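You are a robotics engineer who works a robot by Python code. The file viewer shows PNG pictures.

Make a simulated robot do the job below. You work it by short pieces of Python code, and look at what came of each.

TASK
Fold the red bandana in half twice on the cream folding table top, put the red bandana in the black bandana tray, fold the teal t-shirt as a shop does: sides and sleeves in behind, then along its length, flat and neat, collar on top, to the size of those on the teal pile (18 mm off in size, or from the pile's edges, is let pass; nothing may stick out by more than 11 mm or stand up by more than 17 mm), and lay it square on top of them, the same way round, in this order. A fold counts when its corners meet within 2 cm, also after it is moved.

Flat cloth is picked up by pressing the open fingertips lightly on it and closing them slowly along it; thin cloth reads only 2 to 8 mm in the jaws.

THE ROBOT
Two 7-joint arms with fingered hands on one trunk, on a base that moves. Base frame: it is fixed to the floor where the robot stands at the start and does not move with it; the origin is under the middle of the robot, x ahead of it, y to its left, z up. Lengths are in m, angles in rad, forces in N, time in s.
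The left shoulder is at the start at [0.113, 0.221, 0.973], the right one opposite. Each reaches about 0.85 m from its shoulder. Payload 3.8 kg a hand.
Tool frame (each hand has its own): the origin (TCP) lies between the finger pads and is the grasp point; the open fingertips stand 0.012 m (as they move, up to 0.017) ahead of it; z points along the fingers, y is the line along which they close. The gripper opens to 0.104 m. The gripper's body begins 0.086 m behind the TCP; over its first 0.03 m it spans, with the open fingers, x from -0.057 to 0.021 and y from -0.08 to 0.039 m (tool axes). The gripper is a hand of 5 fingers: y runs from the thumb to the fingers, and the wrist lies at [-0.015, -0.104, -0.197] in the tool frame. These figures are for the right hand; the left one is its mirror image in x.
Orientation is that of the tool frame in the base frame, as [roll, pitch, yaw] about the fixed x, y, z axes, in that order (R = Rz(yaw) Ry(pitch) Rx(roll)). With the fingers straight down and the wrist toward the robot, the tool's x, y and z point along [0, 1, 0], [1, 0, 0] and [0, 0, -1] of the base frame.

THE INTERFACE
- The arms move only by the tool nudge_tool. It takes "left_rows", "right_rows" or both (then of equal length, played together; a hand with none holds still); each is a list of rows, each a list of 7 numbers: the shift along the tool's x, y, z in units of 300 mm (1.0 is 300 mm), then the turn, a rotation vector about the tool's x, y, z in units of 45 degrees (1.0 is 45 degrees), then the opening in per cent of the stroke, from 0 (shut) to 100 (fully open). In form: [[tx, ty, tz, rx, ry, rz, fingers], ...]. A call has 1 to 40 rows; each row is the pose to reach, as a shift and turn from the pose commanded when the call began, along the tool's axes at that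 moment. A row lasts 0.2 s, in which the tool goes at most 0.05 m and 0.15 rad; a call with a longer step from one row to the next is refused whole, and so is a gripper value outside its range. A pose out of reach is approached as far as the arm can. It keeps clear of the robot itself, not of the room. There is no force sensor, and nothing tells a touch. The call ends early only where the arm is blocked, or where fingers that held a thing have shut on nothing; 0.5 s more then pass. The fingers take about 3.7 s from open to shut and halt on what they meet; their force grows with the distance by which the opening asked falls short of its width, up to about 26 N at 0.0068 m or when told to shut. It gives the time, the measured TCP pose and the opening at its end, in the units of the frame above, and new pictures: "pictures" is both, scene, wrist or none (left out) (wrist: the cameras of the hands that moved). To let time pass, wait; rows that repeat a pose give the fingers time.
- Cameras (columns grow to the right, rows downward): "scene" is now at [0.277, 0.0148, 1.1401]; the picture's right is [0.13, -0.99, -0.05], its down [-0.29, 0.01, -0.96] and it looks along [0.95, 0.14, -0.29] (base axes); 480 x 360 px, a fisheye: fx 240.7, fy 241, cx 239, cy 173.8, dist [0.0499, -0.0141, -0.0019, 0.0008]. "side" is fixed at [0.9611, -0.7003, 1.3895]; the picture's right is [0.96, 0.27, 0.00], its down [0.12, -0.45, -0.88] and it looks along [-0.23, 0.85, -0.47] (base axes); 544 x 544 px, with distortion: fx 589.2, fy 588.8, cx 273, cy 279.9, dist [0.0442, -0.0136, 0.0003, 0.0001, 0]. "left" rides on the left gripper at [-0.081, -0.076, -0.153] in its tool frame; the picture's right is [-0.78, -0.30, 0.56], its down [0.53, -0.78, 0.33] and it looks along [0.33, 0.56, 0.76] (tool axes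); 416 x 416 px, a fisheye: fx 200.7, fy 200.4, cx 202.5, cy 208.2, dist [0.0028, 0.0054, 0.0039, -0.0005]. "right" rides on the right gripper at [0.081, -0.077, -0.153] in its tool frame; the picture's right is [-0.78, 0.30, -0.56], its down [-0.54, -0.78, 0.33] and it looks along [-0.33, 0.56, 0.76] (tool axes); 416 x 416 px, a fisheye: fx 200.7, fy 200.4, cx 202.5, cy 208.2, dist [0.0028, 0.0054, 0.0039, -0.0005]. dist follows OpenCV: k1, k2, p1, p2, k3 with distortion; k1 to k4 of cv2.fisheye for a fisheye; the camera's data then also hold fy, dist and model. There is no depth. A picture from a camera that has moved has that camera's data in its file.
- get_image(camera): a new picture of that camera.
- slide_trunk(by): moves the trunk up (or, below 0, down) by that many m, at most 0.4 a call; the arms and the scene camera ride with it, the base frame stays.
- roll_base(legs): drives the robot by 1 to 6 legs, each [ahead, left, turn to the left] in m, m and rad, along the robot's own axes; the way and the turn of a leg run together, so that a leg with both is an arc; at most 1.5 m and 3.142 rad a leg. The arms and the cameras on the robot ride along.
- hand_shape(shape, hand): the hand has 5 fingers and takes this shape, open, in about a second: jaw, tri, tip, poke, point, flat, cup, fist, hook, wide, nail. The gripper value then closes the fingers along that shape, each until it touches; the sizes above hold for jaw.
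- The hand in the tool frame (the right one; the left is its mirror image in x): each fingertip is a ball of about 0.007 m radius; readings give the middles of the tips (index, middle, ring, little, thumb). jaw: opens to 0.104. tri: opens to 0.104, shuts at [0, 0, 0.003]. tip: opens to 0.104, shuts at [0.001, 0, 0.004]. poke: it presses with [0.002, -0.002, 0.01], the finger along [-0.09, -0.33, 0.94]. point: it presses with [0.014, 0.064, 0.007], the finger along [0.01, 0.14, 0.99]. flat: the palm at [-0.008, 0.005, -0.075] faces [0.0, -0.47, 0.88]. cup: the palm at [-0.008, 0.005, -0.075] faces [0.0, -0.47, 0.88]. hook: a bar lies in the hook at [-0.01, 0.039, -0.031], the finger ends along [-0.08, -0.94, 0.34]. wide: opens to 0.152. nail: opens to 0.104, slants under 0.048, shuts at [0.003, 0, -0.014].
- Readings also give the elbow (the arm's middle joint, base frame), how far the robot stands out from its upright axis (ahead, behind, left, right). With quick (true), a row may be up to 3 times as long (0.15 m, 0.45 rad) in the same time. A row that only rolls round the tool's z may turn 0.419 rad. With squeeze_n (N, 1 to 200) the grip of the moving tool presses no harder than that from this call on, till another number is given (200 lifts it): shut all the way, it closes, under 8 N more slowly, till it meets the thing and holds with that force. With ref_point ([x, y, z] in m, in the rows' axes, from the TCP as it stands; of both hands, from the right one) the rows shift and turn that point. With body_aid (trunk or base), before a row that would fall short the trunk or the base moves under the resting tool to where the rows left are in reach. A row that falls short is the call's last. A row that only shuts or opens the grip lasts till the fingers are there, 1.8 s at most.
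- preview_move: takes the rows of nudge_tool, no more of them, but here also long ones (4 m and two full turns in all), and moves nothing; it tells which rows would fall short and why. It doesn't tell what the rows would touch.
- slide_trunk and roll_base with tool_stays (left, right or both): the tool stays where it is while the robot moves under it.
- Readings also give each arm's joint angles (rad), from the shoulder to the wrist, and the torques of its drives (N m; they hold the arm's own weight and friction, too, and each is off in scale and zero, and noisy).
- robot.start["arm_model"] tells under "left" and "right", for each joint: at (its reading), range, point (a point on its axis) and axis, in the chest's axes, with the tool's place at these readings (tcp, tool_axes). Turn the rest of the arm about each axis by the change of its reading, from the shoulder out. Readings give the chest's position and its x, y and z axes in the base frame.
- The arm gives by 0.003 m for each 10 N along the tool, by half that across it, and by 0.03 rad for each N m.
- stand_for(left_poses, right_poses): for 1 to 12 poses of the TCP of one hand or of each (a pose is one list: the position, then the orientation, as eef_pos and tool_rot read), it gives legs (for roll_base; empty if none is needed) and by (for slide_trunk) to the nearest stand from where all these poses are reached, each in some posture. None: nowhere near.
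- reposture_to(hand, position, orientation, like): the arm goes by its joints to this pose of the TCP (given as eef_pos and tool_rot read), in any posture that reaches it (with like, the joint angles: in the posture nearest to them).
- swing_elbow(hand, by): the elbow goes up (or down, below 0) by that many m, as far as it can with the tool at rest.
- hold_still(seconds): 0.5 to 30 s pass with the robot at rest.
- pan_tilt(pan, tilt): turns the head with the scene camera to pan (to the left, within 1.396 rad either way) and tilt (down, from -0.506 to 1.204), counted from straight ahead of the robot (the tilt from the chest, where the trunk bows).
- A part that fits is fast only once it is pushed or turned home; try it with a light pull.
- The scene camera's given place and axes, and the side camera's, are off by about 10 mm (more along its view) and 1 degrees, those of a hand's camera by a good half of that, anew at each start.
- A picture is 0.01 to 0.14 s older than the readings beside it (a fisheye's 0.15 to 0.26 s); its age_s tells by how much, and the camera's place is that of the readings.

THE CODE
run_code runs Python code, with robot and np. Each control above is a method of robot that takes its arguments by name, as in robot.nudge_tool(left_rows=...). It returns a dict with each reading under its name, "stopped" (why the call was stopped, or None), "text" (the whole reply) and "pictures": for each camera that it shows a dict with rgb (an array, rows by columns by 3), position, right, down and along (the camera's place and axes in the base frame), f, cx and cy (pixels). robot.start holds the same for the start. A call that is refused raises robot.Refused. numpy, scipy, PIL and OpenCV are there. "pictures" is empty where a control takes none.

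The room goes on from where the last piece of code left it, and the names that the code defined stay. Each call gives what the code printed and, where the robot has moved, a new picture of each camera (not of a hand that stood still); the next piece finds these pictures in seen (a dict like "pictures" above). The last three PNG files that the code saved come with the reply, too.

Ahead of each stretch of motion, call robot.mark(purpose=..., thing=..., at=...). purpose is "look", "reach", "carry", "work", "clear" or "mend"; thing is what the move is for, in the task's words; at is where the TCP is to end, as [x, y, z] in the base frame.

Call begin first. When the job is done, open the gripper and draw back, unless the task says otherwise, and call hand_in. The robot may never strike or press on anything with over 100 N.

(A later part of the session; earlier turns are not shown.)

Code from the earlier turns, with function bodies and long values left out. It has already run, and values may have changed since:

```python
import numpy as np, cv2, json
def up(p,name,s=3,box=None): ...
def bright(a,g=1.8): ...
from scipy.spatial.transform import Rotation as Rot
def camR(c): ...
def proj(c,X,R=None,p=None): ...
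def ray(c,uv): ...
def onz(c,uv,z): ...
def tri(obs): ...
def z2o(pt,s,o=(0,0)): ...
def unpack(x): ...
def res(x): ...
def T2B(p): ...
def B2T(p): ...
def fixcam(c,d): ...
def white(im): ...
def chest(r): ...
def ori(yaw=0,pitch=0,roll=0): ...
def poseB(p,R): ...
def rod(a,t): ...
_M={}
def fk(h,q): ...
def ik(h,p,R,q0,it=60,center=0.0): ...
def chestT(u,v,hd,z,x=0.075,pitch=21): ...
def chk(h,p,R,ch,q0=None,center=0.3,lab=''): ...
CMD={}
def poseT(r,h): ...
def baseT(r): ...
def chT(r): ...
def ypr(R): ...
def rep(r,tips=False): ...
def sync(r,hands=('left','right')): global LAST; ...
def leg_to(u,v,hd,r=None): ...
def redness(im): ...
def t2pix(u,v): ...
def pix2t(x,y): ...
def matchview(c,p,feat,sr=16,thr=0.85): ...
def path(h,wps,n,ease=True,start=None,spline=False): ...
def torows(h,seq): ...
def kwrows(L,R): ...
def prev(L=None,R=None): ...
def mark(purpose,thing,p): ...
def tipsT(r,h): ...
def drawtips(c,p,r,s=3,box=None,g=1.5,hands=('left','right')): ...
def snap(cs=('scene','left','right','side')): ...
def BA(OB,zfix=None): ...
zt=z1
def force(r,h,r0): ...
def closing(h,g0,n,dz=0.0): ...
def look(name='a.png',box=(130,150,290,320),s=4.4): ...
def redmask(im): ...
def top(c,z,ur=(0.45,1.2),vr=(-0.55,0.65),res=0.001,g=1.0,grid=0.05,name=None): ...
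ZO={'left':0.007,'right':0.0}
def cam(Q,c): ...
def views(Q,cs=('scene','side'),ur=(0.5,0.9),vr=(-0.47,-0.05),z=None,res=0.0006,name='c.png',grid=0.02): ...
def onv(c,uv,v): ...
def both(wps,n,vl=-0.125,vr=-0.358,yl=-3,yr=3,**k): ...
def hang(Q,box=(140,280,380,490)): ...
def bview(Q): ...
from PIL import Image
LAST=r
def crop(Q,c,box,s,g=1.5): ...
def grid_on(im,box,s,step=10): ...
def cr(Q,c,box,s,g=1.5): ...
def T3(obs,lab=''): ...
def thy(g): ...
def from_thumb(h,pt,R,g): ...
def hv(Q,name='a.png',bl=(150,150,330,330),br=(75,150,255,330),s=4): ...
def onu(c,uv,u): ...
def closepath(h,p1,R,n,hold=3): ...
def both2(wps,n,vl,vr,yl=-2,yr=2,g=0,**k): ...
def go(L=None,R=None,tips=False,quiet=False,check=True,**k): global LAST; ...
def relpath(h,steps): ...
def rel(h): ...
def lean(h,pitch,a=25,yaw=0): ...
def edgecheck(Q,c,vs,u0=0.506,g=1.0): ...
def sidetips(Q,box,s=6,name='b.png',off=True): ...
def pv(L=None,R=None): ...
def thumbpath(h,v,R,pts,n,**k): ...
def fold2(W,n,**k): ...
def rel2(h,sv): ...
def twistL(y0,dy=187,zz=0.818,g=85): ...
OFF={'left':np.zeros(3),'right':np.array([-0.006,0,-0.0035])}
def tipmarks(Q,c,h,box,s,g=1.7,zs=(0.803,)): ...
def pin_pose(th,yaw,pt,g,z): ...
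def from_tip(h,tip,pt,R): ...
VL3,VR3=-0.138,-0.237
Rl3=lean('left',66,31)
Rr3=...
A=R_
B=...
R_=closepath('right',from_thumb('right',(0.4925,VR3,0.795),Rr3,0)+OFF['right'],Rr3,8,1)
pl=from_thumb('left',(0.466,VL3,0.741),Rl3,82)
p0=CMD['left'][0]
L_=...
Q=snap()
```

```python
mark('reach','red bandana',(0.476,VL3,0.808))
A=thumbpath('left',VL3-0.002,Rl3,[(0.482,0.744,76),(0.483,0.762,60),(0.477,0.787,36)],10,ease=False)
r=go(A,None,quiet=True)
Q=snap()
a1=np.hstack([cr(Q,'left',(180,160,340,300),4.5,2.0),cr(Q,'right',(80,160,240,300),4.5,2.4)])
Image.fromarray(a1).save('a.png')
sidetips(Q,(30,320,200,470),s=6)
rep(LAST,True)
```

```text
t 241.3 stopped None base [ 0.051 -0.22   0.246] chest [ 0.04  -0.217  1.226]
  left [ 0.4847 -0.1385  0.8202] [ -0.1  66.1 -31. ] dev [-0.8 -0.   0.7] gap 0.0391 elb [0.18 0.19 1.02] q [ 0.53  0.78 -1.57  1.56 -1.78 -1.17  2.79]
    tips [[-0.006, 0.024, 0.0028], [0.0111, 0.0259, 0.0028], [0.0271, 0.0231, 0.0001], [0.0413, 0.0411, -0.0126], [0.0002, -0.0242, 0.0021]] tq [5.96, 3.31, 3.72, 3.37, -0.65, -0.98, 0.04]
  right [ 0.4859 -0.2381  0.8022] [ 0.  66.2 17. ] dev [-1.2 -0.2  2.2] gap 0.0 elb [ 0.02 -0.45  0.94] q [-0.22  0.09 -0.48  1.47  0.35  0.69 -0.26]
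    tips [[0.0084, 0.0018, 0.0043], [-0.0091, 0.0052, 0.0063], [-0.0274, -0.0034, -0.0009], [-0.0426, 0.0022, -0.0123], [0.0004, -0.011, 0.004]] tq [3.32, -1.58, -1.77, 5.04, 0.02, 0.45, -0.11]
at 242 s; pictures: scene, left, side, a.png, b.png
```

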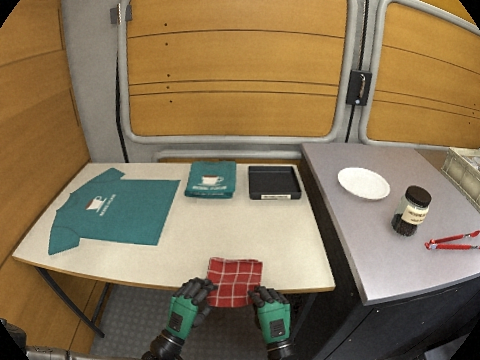

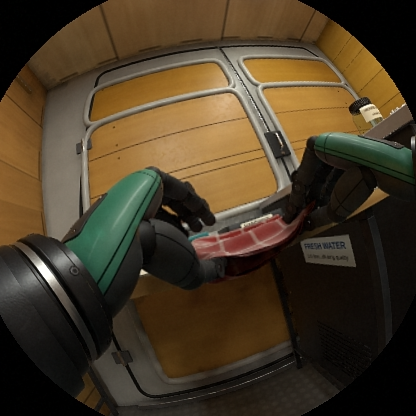

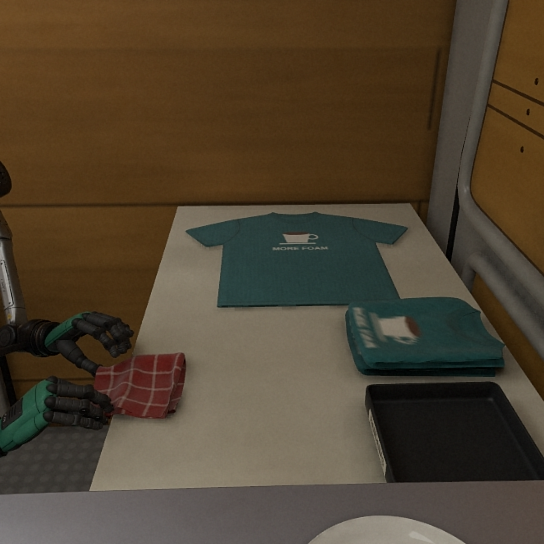

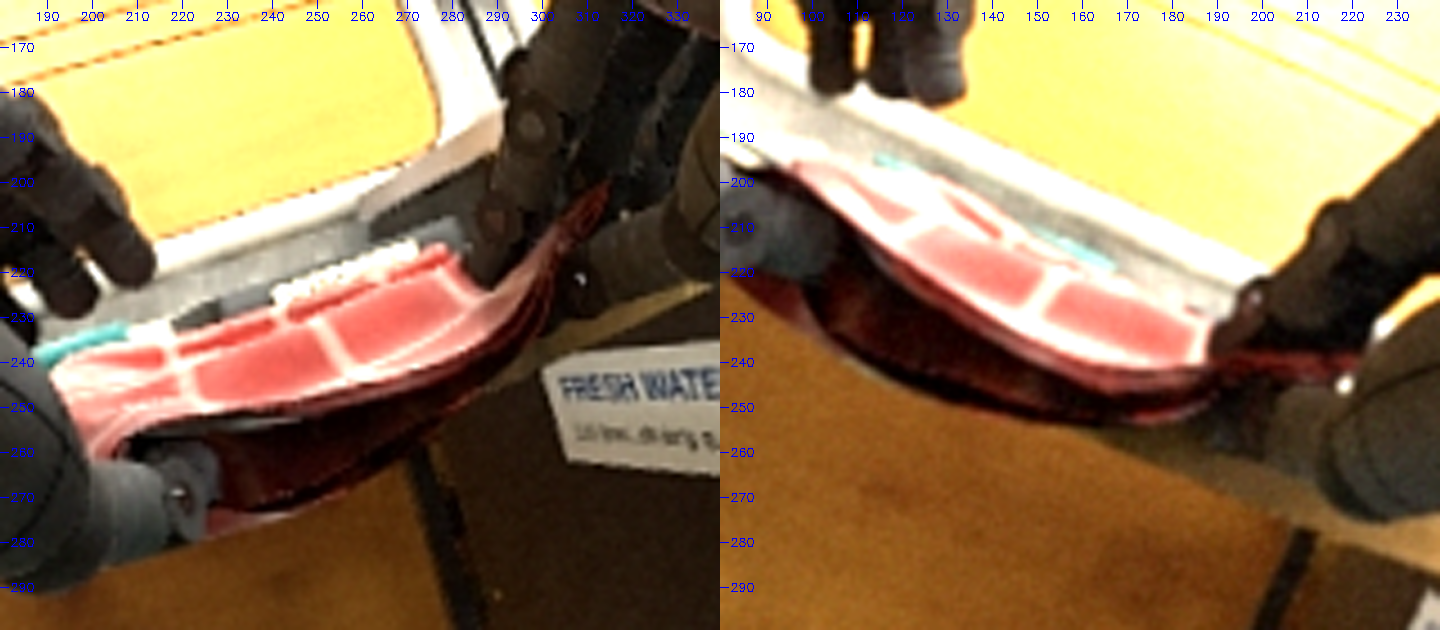

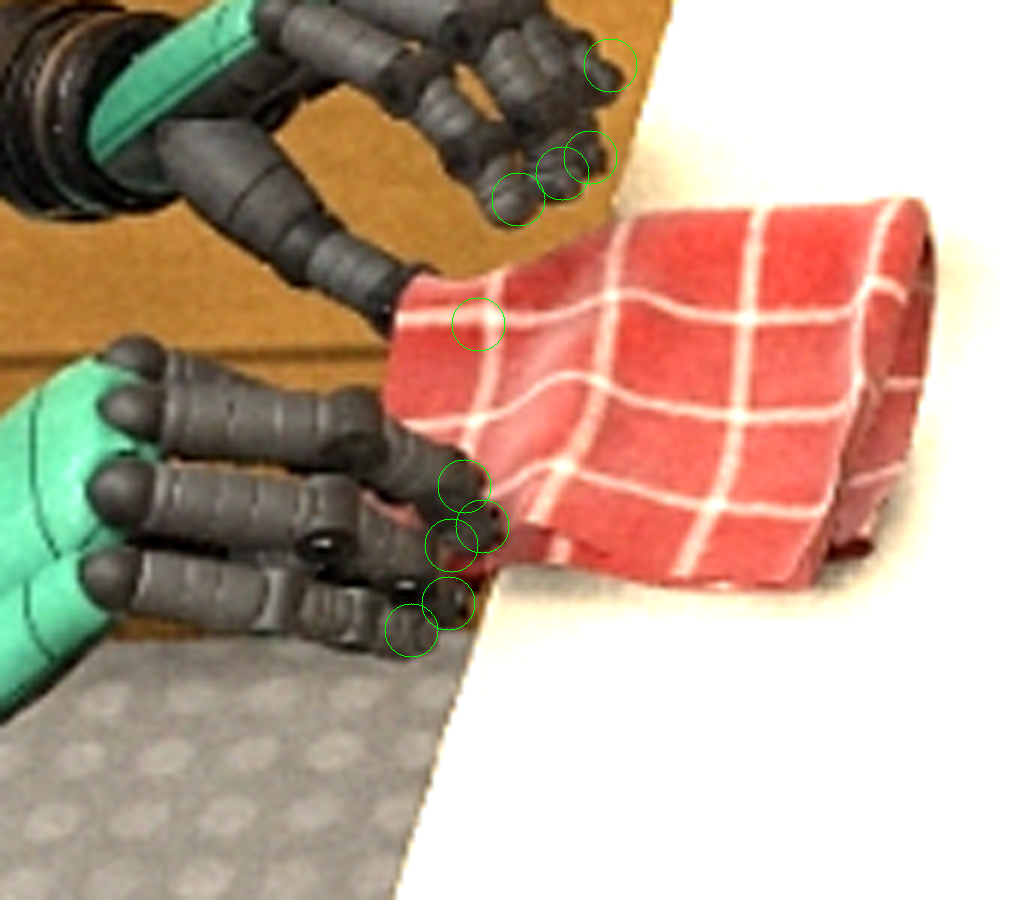

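```python
mark('mend','red bandana',(0.485,VL3,0.82))
A=thumbpath('left',VL3-0.002,Rl3,[(0.466,0.768,48),(0.456,0.748,66),(0.466,0.736,82),(0.497,0.737,84),(0.498,0.755,68),(0.489,0.772,52),(0.480,0.787,38)],22,ease=False)
r=go(A,None,quiet=True)
Q=snap()
a1=np.hstack([cr(Q,'left',(180,160,340,300),4.5,2.0),cr(Q,'right',(70,160,230,300),4.5,2.4)])
Image.fromarray(a1).save('a.png')
sidetips(Q,(30,320,200,470),s=6)
rep(LAST,True)
```

```text
t 246.7 stopped None base [ 0.051 -0.22   0.246] chest [ 0.04  -0.217  1.226]
  left [ 0.4879 -0.1386  0.8212] [ -0.1  66.1 -31. ] dev [-1.  -0.1  0.8] gap 0.0408 elb [0.19 0.19 1.02] q [ 0.55  0.77 -1.59  1.55 -1.77 -1.17  2.79]
    tips [[-0.0055, 0.0244, 0.0045], [0.0111, 0.0259, 0.0028], [0.0275, 0.0248, -0.0005], [0.043, 0.0416, -0.0121], [0.0001, -0.0269, 0.0041]] tq [5.68, 3.21, 3.72, 3.11, -0.62, -0.98, 0.03]
  right [ 0.4859 -0.2381  0.8022] [ 0.  66.2 17. ] dev [-1.2 -0.2  2.2] gap 0.0 elb [ 0.02 -0.45  0.94] q [-0.22  0.09 -0.48  1.47  0.35  0.69 -0.26]
    tips [[0.0084, 0.0018, 0.0043], [-0.0091, 0.0052, 0.0063], [-0.0274, -0.0034, -0.0009], [-0.0426, 0.0022, -0.0123], [0.0004, -0.011, 0.004]] tq [3.25, -1.59, -1.57, 4.8, 0.03, 0.44, -0.12]
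at 247 s; pictures: scene, left, side, a.png, b.png
```

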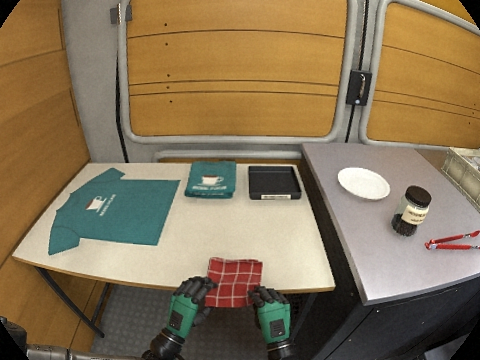

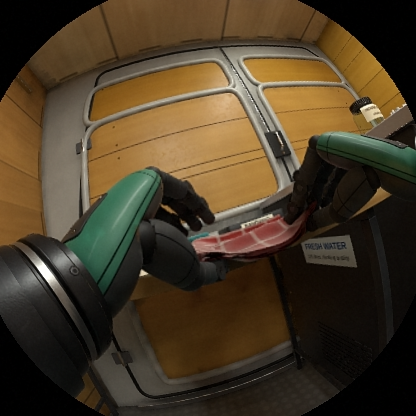

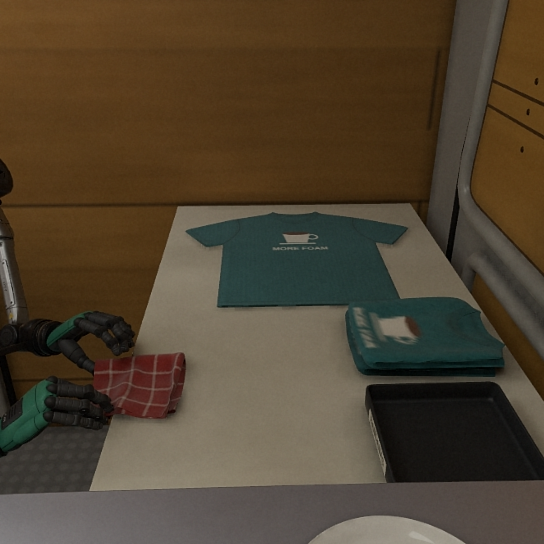

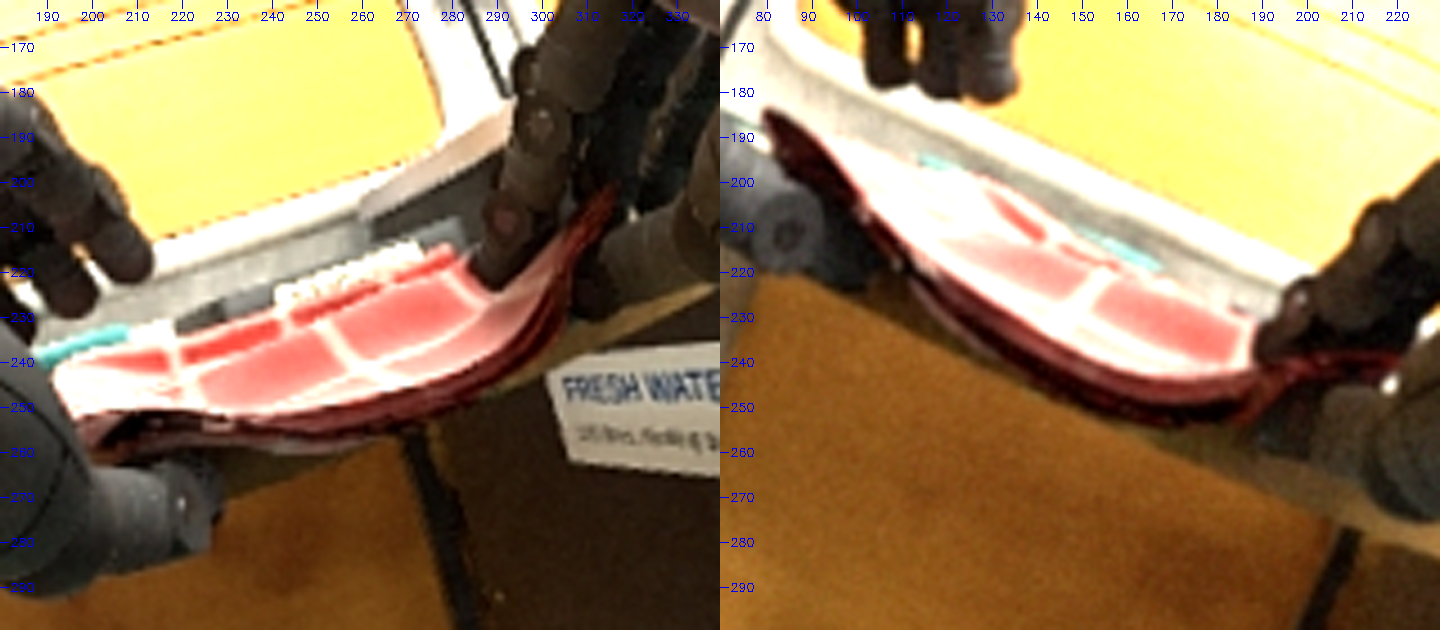

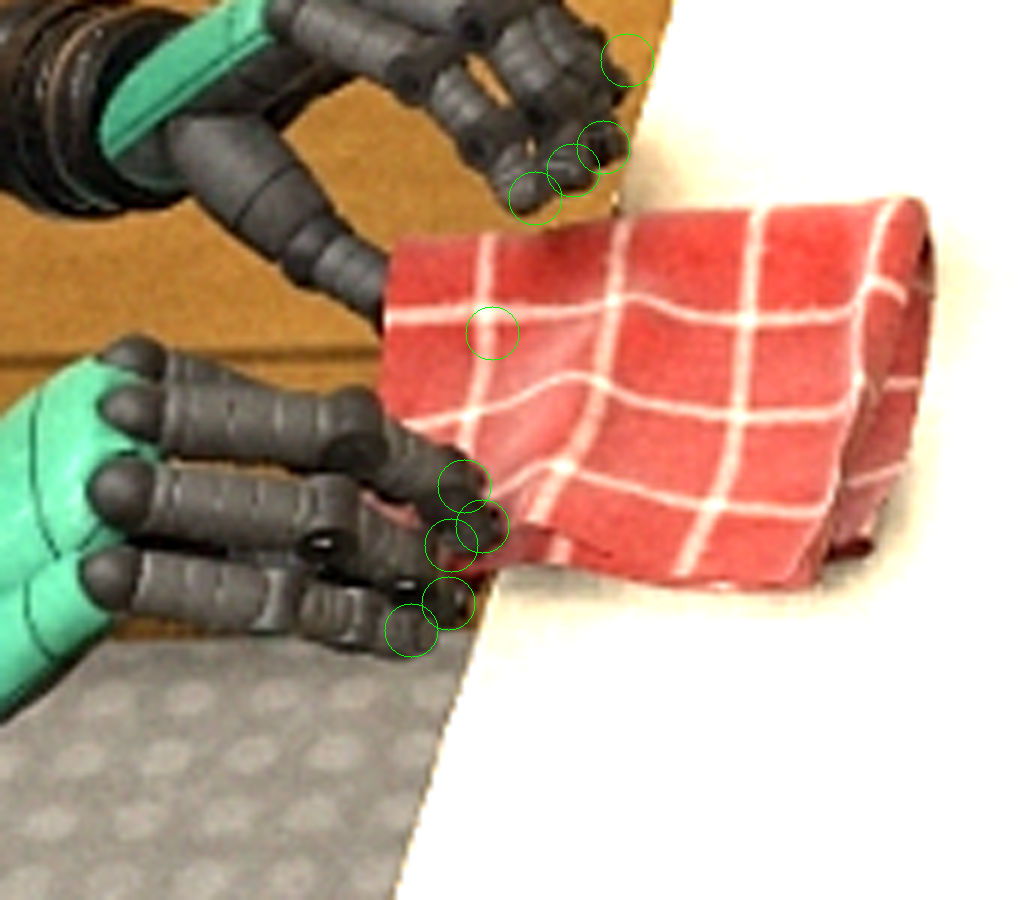

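```python
VL3=-0.140
L_=closepath('left',from_thumb('left',(0.478,VL3,0.796),Rl3,0),Rl3,8,1)
r=go(L_,None,quiet=True,squeeze_n=18)
mark('carry','red bandana',(0.97,-0.392,0.85))
dl=CMD['left'][0]-np.array([0,0,ZO['left']]); dr=CMD['right'][0]-OFF['right']; print(dl,dr)
DU=0.010; SP=0.0985
def carry(W,n,**k):
    L=[];R=[]
    for u,v,z,pt,yw in W:
        Rz=Rot.from_euler('z',yw,degrees=True).as_matrix()
        L.append((np.array((u,v,z+ZO['left']))+Rz@np.array([-DU/2,SP/2,0])+OFF['left'],lean('left',pt,31,yw),0))
        R.append((np.array((u,v,z))+Rz@np.array([DU/2,-SP/2,0])+OFF['right'],lean('right',pt,17,yw),0))
    return path('left',L,n,**k),path('right',R,n,**k)
L_,R_=carry([(0.505,-0.189,0.86,58,0),(0.56,-0.19,0.935,45,0),(0.64,-0.20,0.975,36,0)],13)
r=go(L_,R_,tips=True)
Q=snap()
up(bright(Q['side']['rgb'],2.6),'b.png',4,(70,230,330,460))
Image.fromarray(np.hstack([cv2.resize(bright(Q[c]['rgb'],1.6),None,fx=2,fy=2,interpolation=cv2.INTER_CUBIC) for c in ('left','right')])).save('a.png')
```

```text
[ 0.47890471 -0.13845489  0.80435429] [ 0.49313301 -0.23787712  0.80347526]
NOT MOVED: right hand would fall short: row 13 (row 13: joint 5 at its end (1 is at the shoulder); short by 0.012 m and 0.035 rad; another posture of the arm reaches the last pose; with body_aid the robot looks for a place from which the rows are in reach)
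left fingertips at the last pose, as now bent (base frame): [[0.656, 0.034, 0.985], [0.657, 0.05, 0.977], [0.652, 0.066, 0.971], [0.646, 0.085, 0.975], [0.645, 0.037, 0.974]]
right fingertips at the last pose, as now bent (base frame): [[0.683, -0.042, 0.972], [0.694, -0.056, 0.968], [0.693, -0.076, 0.965], [0.699, -0.094, 0.972], [0.677, -0.053, 0.963]]
Traceback (most recent call last):
  File "code111", line 16, in <module>
    r=go(L_,R_,tips=True)
  File "code75", line 7, in go
    print('NOT MOVED:',t[:900]); raise RuntimeError('preview')
                                 ^^^^^^^^^^^^^^^^^^^^^^^^^^^^^
RuntimeError: preview
at 250 s; pictures: scene, left, side
```

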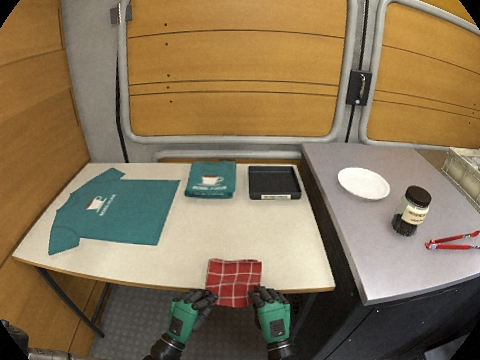

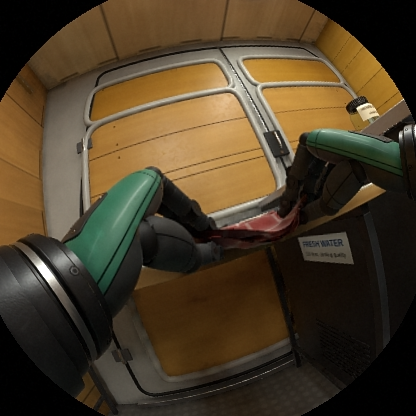

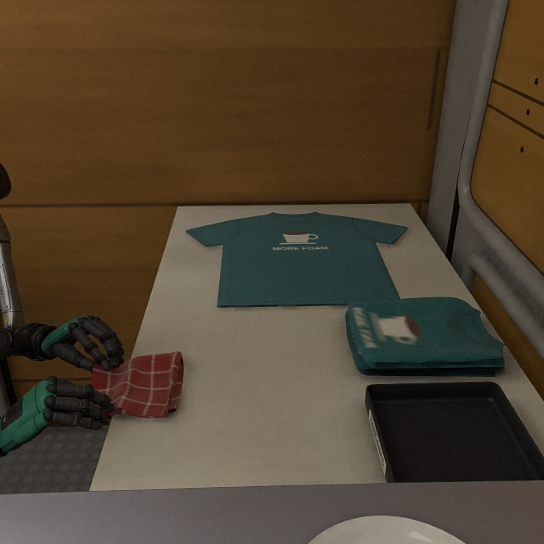

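```python
for W in ([(0.505,-0.195,0.86,58,0),(0.56,-0.235,0.935,45,0),(0.64,-0.28,0.975,34,0)],
          [(0.505,-0.205,0.86,58,2),(0.56,-0.27,0.935,45,3),(0.64,-0.31,0.975,32,0)],
          [(0.505,-0.189,0.86,58,5),(0.56,-0.21,0.935,45,7),(0.64,-0.25,0.975,32,3)]):
    L_,R_=carry(W,14); pv(L_,R_)
print(_M['right'][5])
```

```text
right hand would fall short: row 13, 14 (row 13: joint 5 at its end (1 is at the shoulder); short by 0.013 m and 0.017 rad; another posture of the arm reaches the last pose; with body_aid the robot looks for a place from which the rows are in reach)
every row is in reach
every row is in reach
[[-1.15192  2.96706]
 [-0.40143  2.56563]
 [-2.56563  2.56563]
 [ 0.03491  2.51327]
 [-2.86234  2.86234]
 [-2.00713  2.00713]
 [-3.00197  3.00197]]
at 250 s; pictures: scene, side
```

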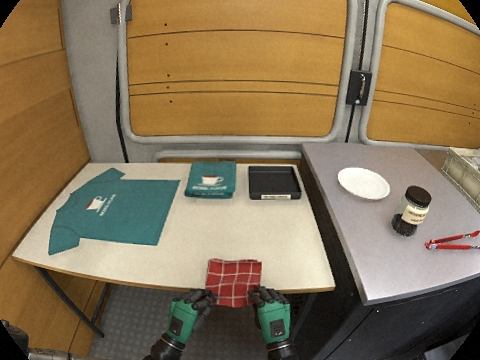

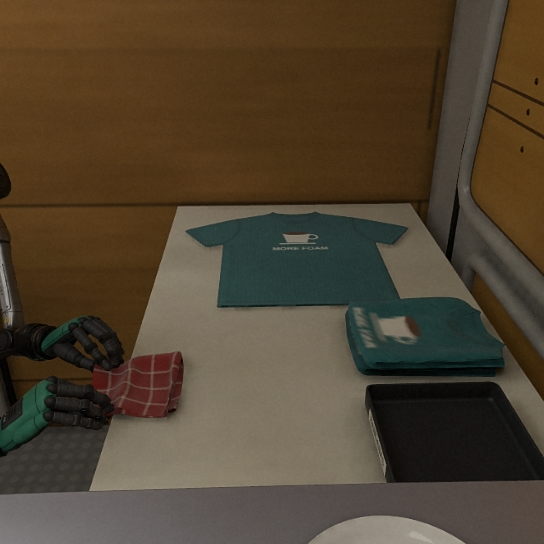

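```python
W=[(0.505,-0.189,0.86,58,5),(0.56,-0.21,0.935,45,7),(0.65,-0.26,0.975,32,3)]
L_,R_=carry(W,14)
Lx=path('left',[(L_[-1][0]+np.array([0.03,0,-0.04]),lean('left',5,31,-8),0)],6,start=L_[-1]); Rx=path('right',[(R_[-1][0]+np.array([0.03,0,-0.04]),lean('right',5,17,-8),0)],6,start=R_[-1])
t=robot.preview_move(**kwrows(L_+Lx,R_+Rx))['text']; print(t[:300])
if t.startswith('every'):
    r=go(L_,R_,tips=True)
    Q=snap()
    up(bright(Q['side']['rgb'],2.6),'b.png',4,(70,230,330,460))
    Image.fromarray(np.hstack([cv2.resize(bright(Q[c]['rgb'],1.6),None,fx=2,fy=2,interpolation=cv2.INTER_CUBIC) for c in ('left','right')])).save('a.png')
```

```text
every row is in reach
left fingertips at the last pose, as now bent (base frame): [[0.709, -0.011, 0.942], [0.707, 0.002, 0.934], [0.701, 0.018, 0.928], [0.7, 0.037, 0.932], [0.694, -0.009, 0.938]]
right fingertips at the last pose, as now bent (base frame): [[0.742, -0.087, 0.931], [0.748, -0.102, 
t 253.2 stopped None base [ 0.051 -0.22   0.246] chest [ 0.041 -0.217  1.226]
  left [ 0.6417 -0.2116  0.9829] [  2.8  32.3 -30.9] dev [-0.7 -0.5  0.9] gap 0.0 elb [0.29 0.17 1.1 ] q [ 1.06  0.71 -1.36  1.82 -0.13 -0.71  1.82]
    tips [[-0.0034, 0.0041, 0.004], [0.0106, 0.0041, 0.004], [0.0282, 0.0014, 0.0011], [0.0423, 0.0019, -0.0115], [0.0006, -0.0102, 0.0039]] tq [9.9, 1.51, 7.36, 2.93, -0.81, 0.14, 0.06]
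  right [ 0.651  -0.3088  0.9723] [ 2.8 32.1 17.2] dev [-0.6  0.1  0.8] gap 0.0 elb [ 0.18 -0.48  0.95] q [ 0.3   0.15 -0.24  1.86  0.22 -0.81  0.28]
    tips [[0.0062, -0.0004, 0.0029], [-0.0105, 0.0027, 0.0052], [-0.0268, -0.0003, -0.0004], [-0.0426, 0.0022, -0.0123], [-0.001, -0.0126, 0.0039]] tq [12.41, -0.35, 1.17, 6.76, -0.02, 1.77, -0.09]
at 253 s; pictures: scene, right, left, side, b.png, a.png
```

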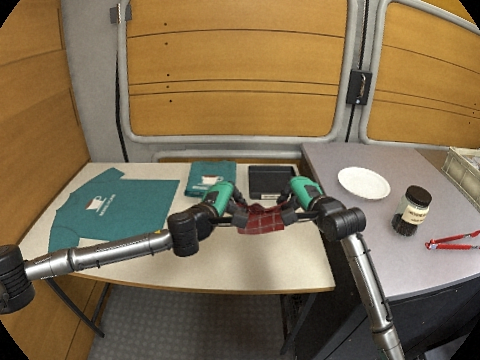

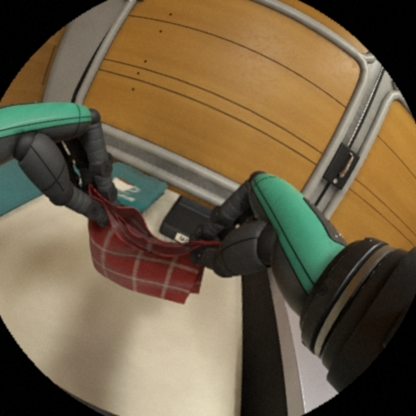

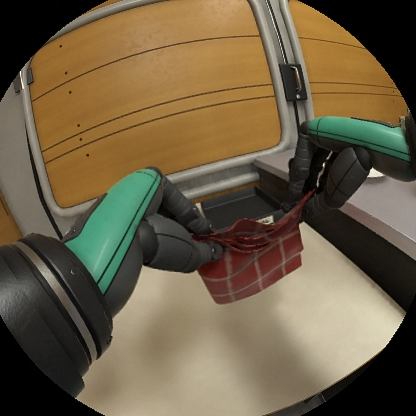

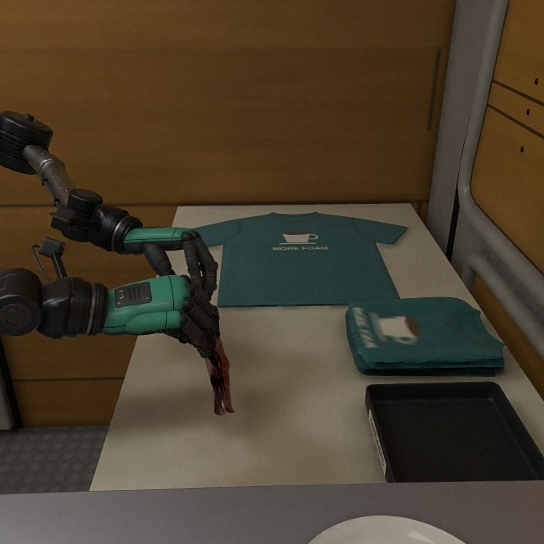

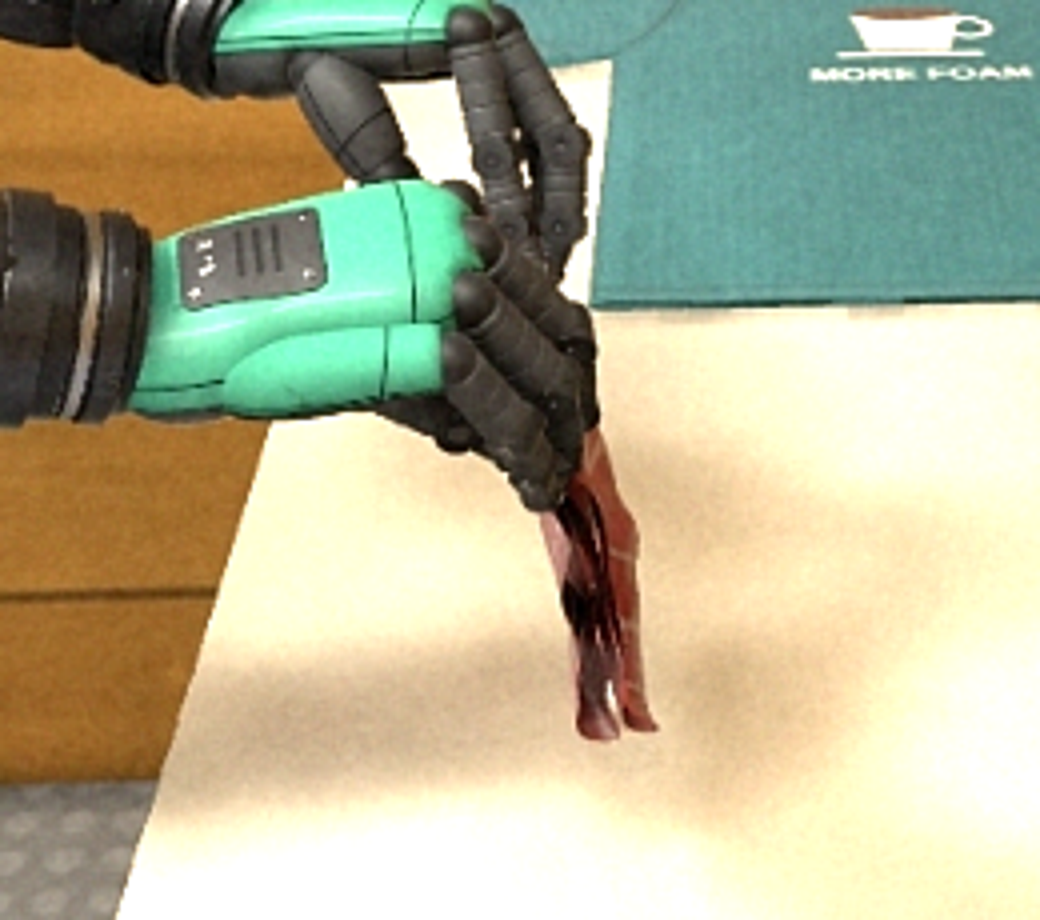

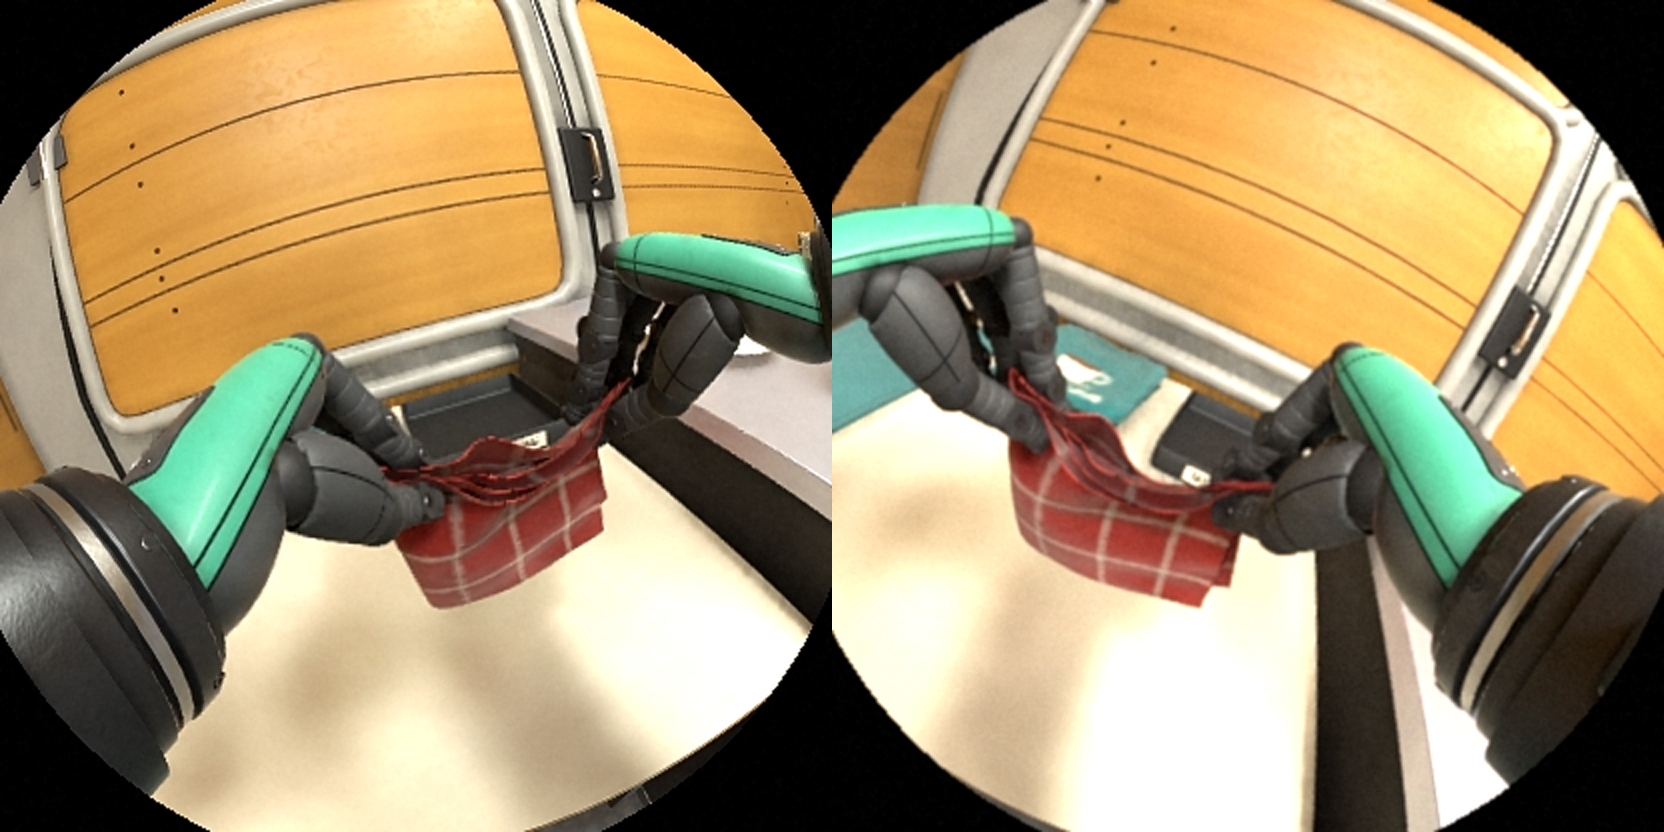

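```python
r=robot.swing_elbow(hand='right',by=0.14); LAST=r; rep(r); print(r['stopped'])
print('bottom',onv(cam(Q,'side'),z2o((620,733),4,(70,230)),-0.33))
Q=snap()
views(Q,cs=('scene','side'),ur=(0.84,1.16),vr=(-0.52,0.04),res=0.0007,z=zt+0.03)
ch=chestT(0.29,-0.15,-10,1.226,x=-0.01,pitch=4)
ql=np.array(r['left_joint angles']); qr=np.array(r['right_joint angles'])
for u,z,pt in ((0.88,0.975,32),(1.04,0.96,30),(1.0,0.885,25),(0.965,0.85,20)):
    ql=chk('left',(u-0.005,-0.292,z+0.007),lean('left',pt,31,-3),ch,ql,center=0.0); qr=chk('right',(u+0.005,-0.39,z),lean('right',pt,17,-3),ch,qr,center=0.0)
```

```text
t 255.0 stopped None base [ 0.051 -0.22   0.246] chest [ 0.041 -0.218  1.226]
  left [ 0.6418 -0.2116  0.9824] [  2.8  32.4 -30.8] dev [-0.6 -0.5  0.4] gap 0.0 elb [0.29 0.17 1.1 ] q [ 1.06  0.71 -1.36  1.82 -0.13 -0.72  1.82]
  right [ 0.6517 -0.3092  0.9714] [ 3.2 32.1 17.2] dev [ 0.1 -0.3 -0.1] gap 0.0 elb [ 0.25 -0.64  1.08] q [ 0.88  0.82 -1.11  1.86  0.05 -0.68  1.38]
None
bottom [ 0.67733151 -0.33        0.86366238]
 l [ 0.88 -0.29  0.98] err 0.000 q [ 1.07  0.53 -1.36  1.73 -0.16 -0.86  1.83] marg 0.79 j4 elb [0.6  0.14 1.08]
 r [ 0.88 -0.39  0.98] err 0.000 q [ 0.98  0.9  -1.16  1.73  0.24 -0.47  1.27] marg 0.78 j4 elb [ 0.41 -0.61  1.11]
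 l [ 1.04 -0.29  0.97] err 0.000 q [ 1.26  0.22 -1.4   0.87  0.07 -0.34  1.73] marg 0.62 j2 elb [0.63 0.05 1.12]
 r [ 1.04 -0.39  0.96] err 0.000 q [ 1.56  0.28 -2.09  0.68  1.22  0.04  1.  ] marg 0.48 j3 elb [ 0.55 -0.48  1.18]
 l [ 1.   -0.29  0.89] err 0.000 q [ 1.12  0.23 -1.37  0.93 -0.03 -0.37  1.79] marg 0.63 j2 elb [0.62 0.06 1.08]
 r [ 1.   -0.39  0.88] err 0.000 q [ 1.3   0.39 -1.64  0.8   1.06 -0.1   0.74] marg 0.76 j4 elb [ 0.53 -0.5   1.13]
 l [ 0.96 -0.29  0.86] err 0.000 q [ 1.08  0.27 -1.4   1.03  0.03 -0.43  1.78] marg 0.67 j2 elb [0.61 0.07 1.07]
 r [ 0.97 -0.39  0.85] err 0.000 q [ 1.2   0.47 -1.52  0.93  0.93 -0.2   0.78] marg 0.87 j2 elb [ 0.51 -0.52  1.11]
at 255 s; pictures: scene, side, c.png
```

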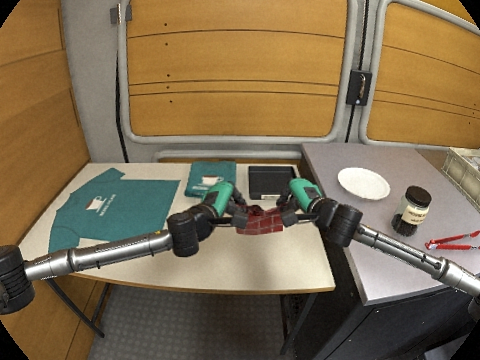

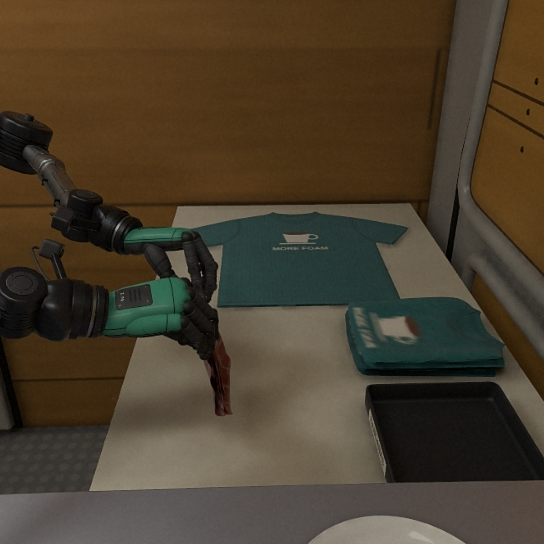

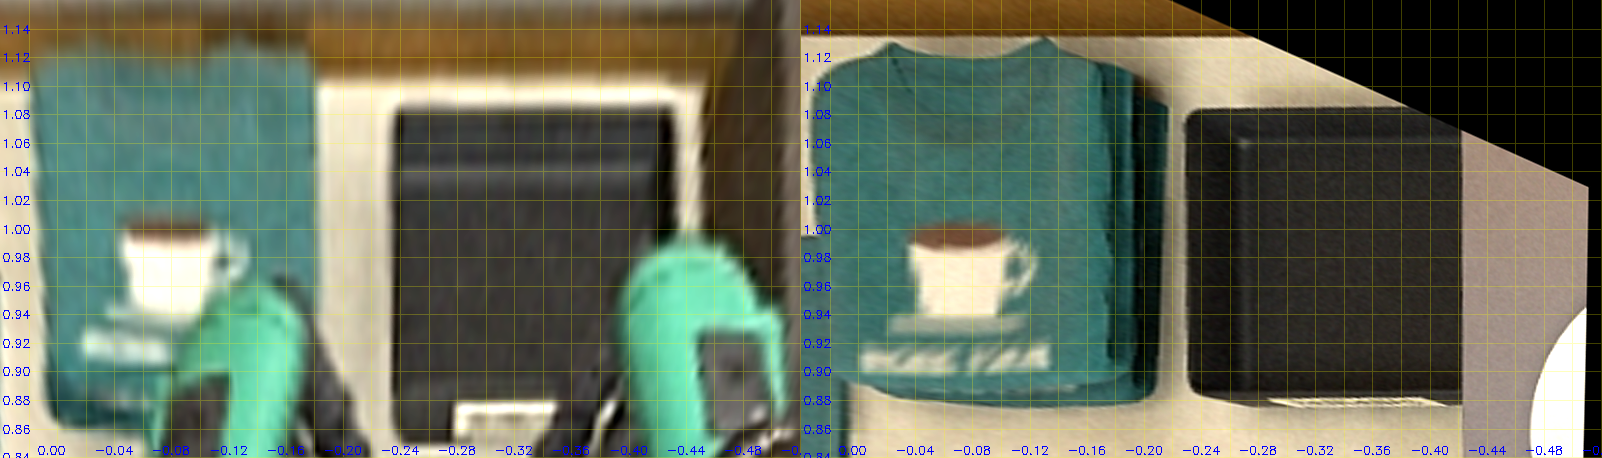

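```python
mark('carry','red bandana',(0.96,-0.383,0.85))
r=robot.roll_base(legs=[leg_to(0.29,-0.145,-10)]); sync(r); rep(r,True); print(r['stopped'])
OFF['right']=np.zeros(3)
Q=snap()
up(bright(Q['side']['rgb'],2.6),'b.png',3,(200,200,544,500))
Image.fromarray(np.hstack([cv2.resize(bright(Q[c]['rgb'],1.6),None,fx=2,fy=2,interpolation=cv2.INTER_CUBIC) for c in ('left','right')])).save('a.png')
```

```text
t 257.6 stopped None base [ 0.289 -0.144 -9.723] chest [ 0.276 -0.141  1.226]
  left [ 0.8695 -0.2375  0.9843] [ -7.   32.3 -30.9] dev [0. 0. 0.] gap 0.0 elb [0.59 0.2  1.1 ] q [ 1.06  0.71 -1.36  1.82 -0.13 -0.72  1.82]
    tips [[-0.0034, 0.0041, 0.004], [0.0106, 0.0041, 0.004], [0.0282, 0.0014, 0.0011], [0.0423, 0.0019, -0.0115], [0.0006, -0.0102, 0.0039]] tq [10.04, 0.73, 7.14, 2.87, -0.78, 0.14, 0.0]
  right [ 0.8625 -0.3355  0.9726] [-6.6 32.1 17.1] dev [0. 0. 0.] gap 0.0 elb [ 0.41 -0.59  1.08] q [ 0.88  0.82 -1.11  1.86  0.06 -0.68  1.38]
    tips [[0.0049, 0.0012, 0.0026], [-0.0105, 0.0027, 0.0052], [-0.0268, -0.0003, -0.0004], [-0.0426, 0.0022, -0.0123], [-0.0019, -0.0138, 0.0028]] tq [14.35, 4.03, 9.06, 3.65, -0.49, 0.85, 0.03]
None
at 258 s; pictures: scene, right, left, side, b.png, a.png
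```

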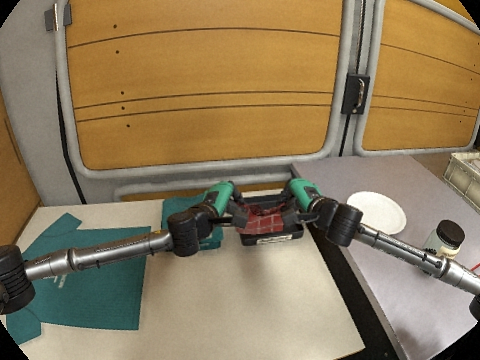

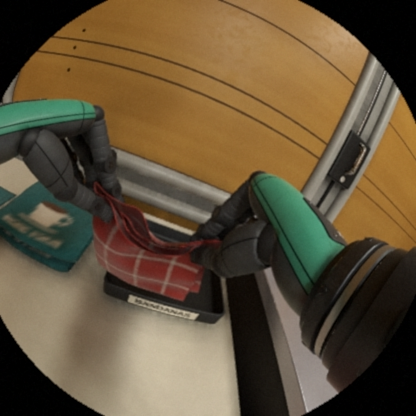

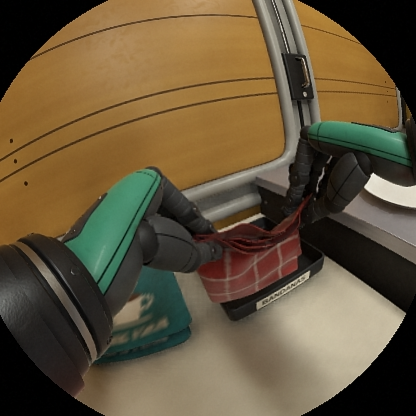

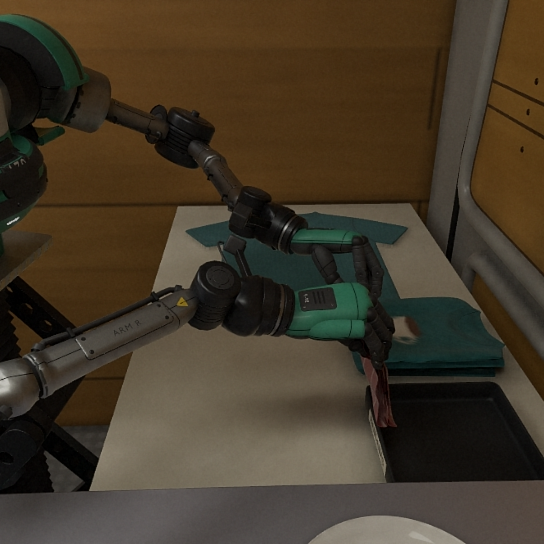

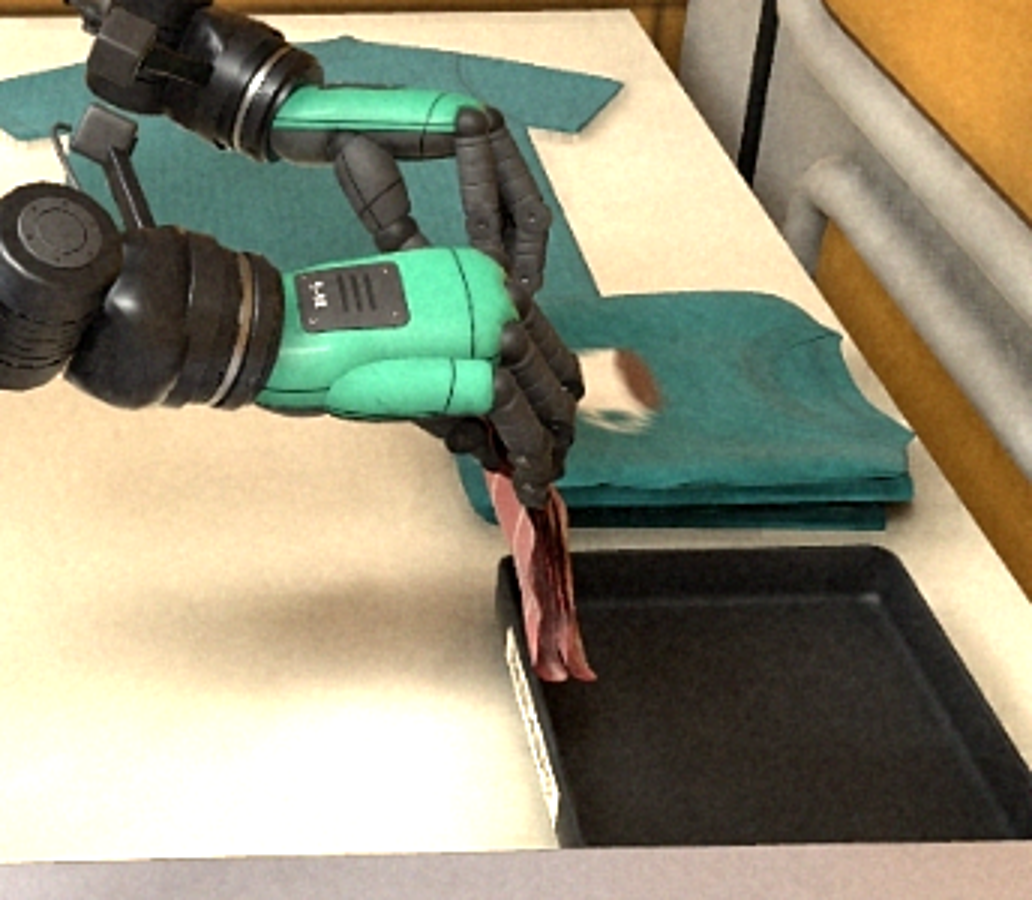

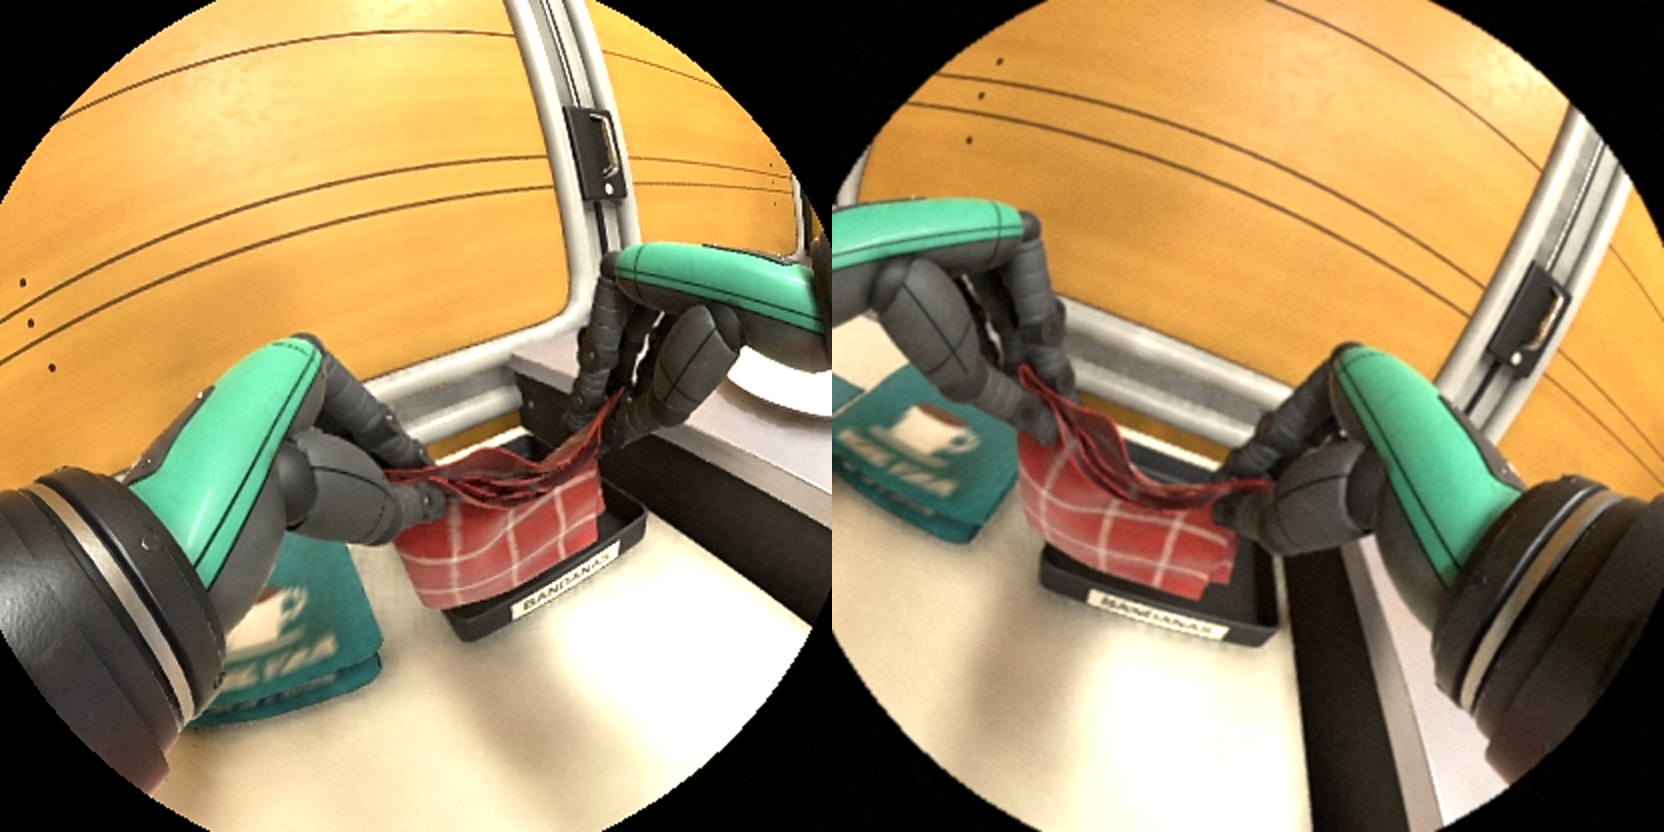

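```python
cl,crr=cam(Q,'left'),cam(Q,'right')
T3([(cl,(298,271)),(crr,(184,301))],'bottom tube right end')
T3([(cl,(303,254)),(crr,(199,292))],'top tube right end')
T3([(cl,(216,303)),(crr,(101,268))],'left')
T3([(cl,(231,320)),(crr,(105,291))],'tray near-left bottom')
T3([(cl,(322,268)),(crr,(219,322))],'tray near-right bottom')
```

```text
bottom tube right end [ 0.8795 -0.3598  0.8536] [array([0. , 0.1]), array([ 0. , -0.1])]
top tube right end [ 0.885  -0.3734  0.876 ] [array([0.1, 0.4]), array([ 0.2, -0.4])]
left [ 0.9053 -0.2312  0.8379] [array([0.8, 2.1]), array([ 0.9, -2.1])]
tray near-left bottom [ 0.8969 -0.2445  0.7921] [array([0.3, 0.9]), array([ 0.4, -0.9])]
tray near-right bottom [ 0.907  -0.4567  0.7769] [array([-0.1, -0.2]), array([-0.1,  0.2])]
at 258 s; pictures: none, as the robot has not moved
```

```python
DU=0.008
L_,R_=carry([(0.96,-0.316,0.965,31,-3),(1.030,-0.326,0.94,30,0),(1.028,-0.326,0.912,29,0),(1.005,-0.326,0.886,27,0)],17)
r=go(L_,R_,tips=True)
Q=snap()
up(bright(Q['side']['rgb'],3.0),'b.png',4,(300,270,544,500))
Image.fromarray(np.hstack([cr(Q,c,b,3.5,1.9) for c,b in (('left',(160,150,380,370)),('right',(40,150,260,370)))])).save('a.png')
```

```text
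t 262.2 stopped None base [ 0.289 -0.144 -9.723] chest [ 0.278 -0.141  1.226]
  left [ 1.0023 -0.2766  0.8921] [ -0.2  27.  -30.7] dev [ 1.3  0.1 -0.9] gap 0.0 elb [0.61 0.06 1.08] q [ 1.09  0.21 -1.31  0.9  -0.16 -0.4   1.84]
    tips [[-0.0034, 0.0041, 0.004], [0.0106, 0.0041, 0.004], [0.0282, 0.0014, 0.0011], [0.0423, 0.0019, -0.0115], [0.0006, -0.0102, 0.0039]] tq [13.62, -1.65, 4.85, 2.73, -0.31, 0.23, -0.07]
  right [ 1.01   -0.3746  0.8844] [-0.2 27.2 17.2] dev [ 1.   0.7 -1.6] gap 0.0 elb [ 0.54 -0.48  1.14] q [ 1.4   0.32 -1.96  0.7   1.07  0.08  0.99]
    tips [[0.0071, 0.0027, 0.0045], [-0.0109, 0.0022, 0.0055], [-0.0268, -0.0003, -0.0004], [-0.0426, 0.0022, -0.0123], [-0.0004, -0.0099, 0.0037]] tq [21.7, 1.56, 4.9, -1.01, 0.06, 1.24, 0.02]
at 262 s; pictures: scene, right, left, side, b.png, a.png
```

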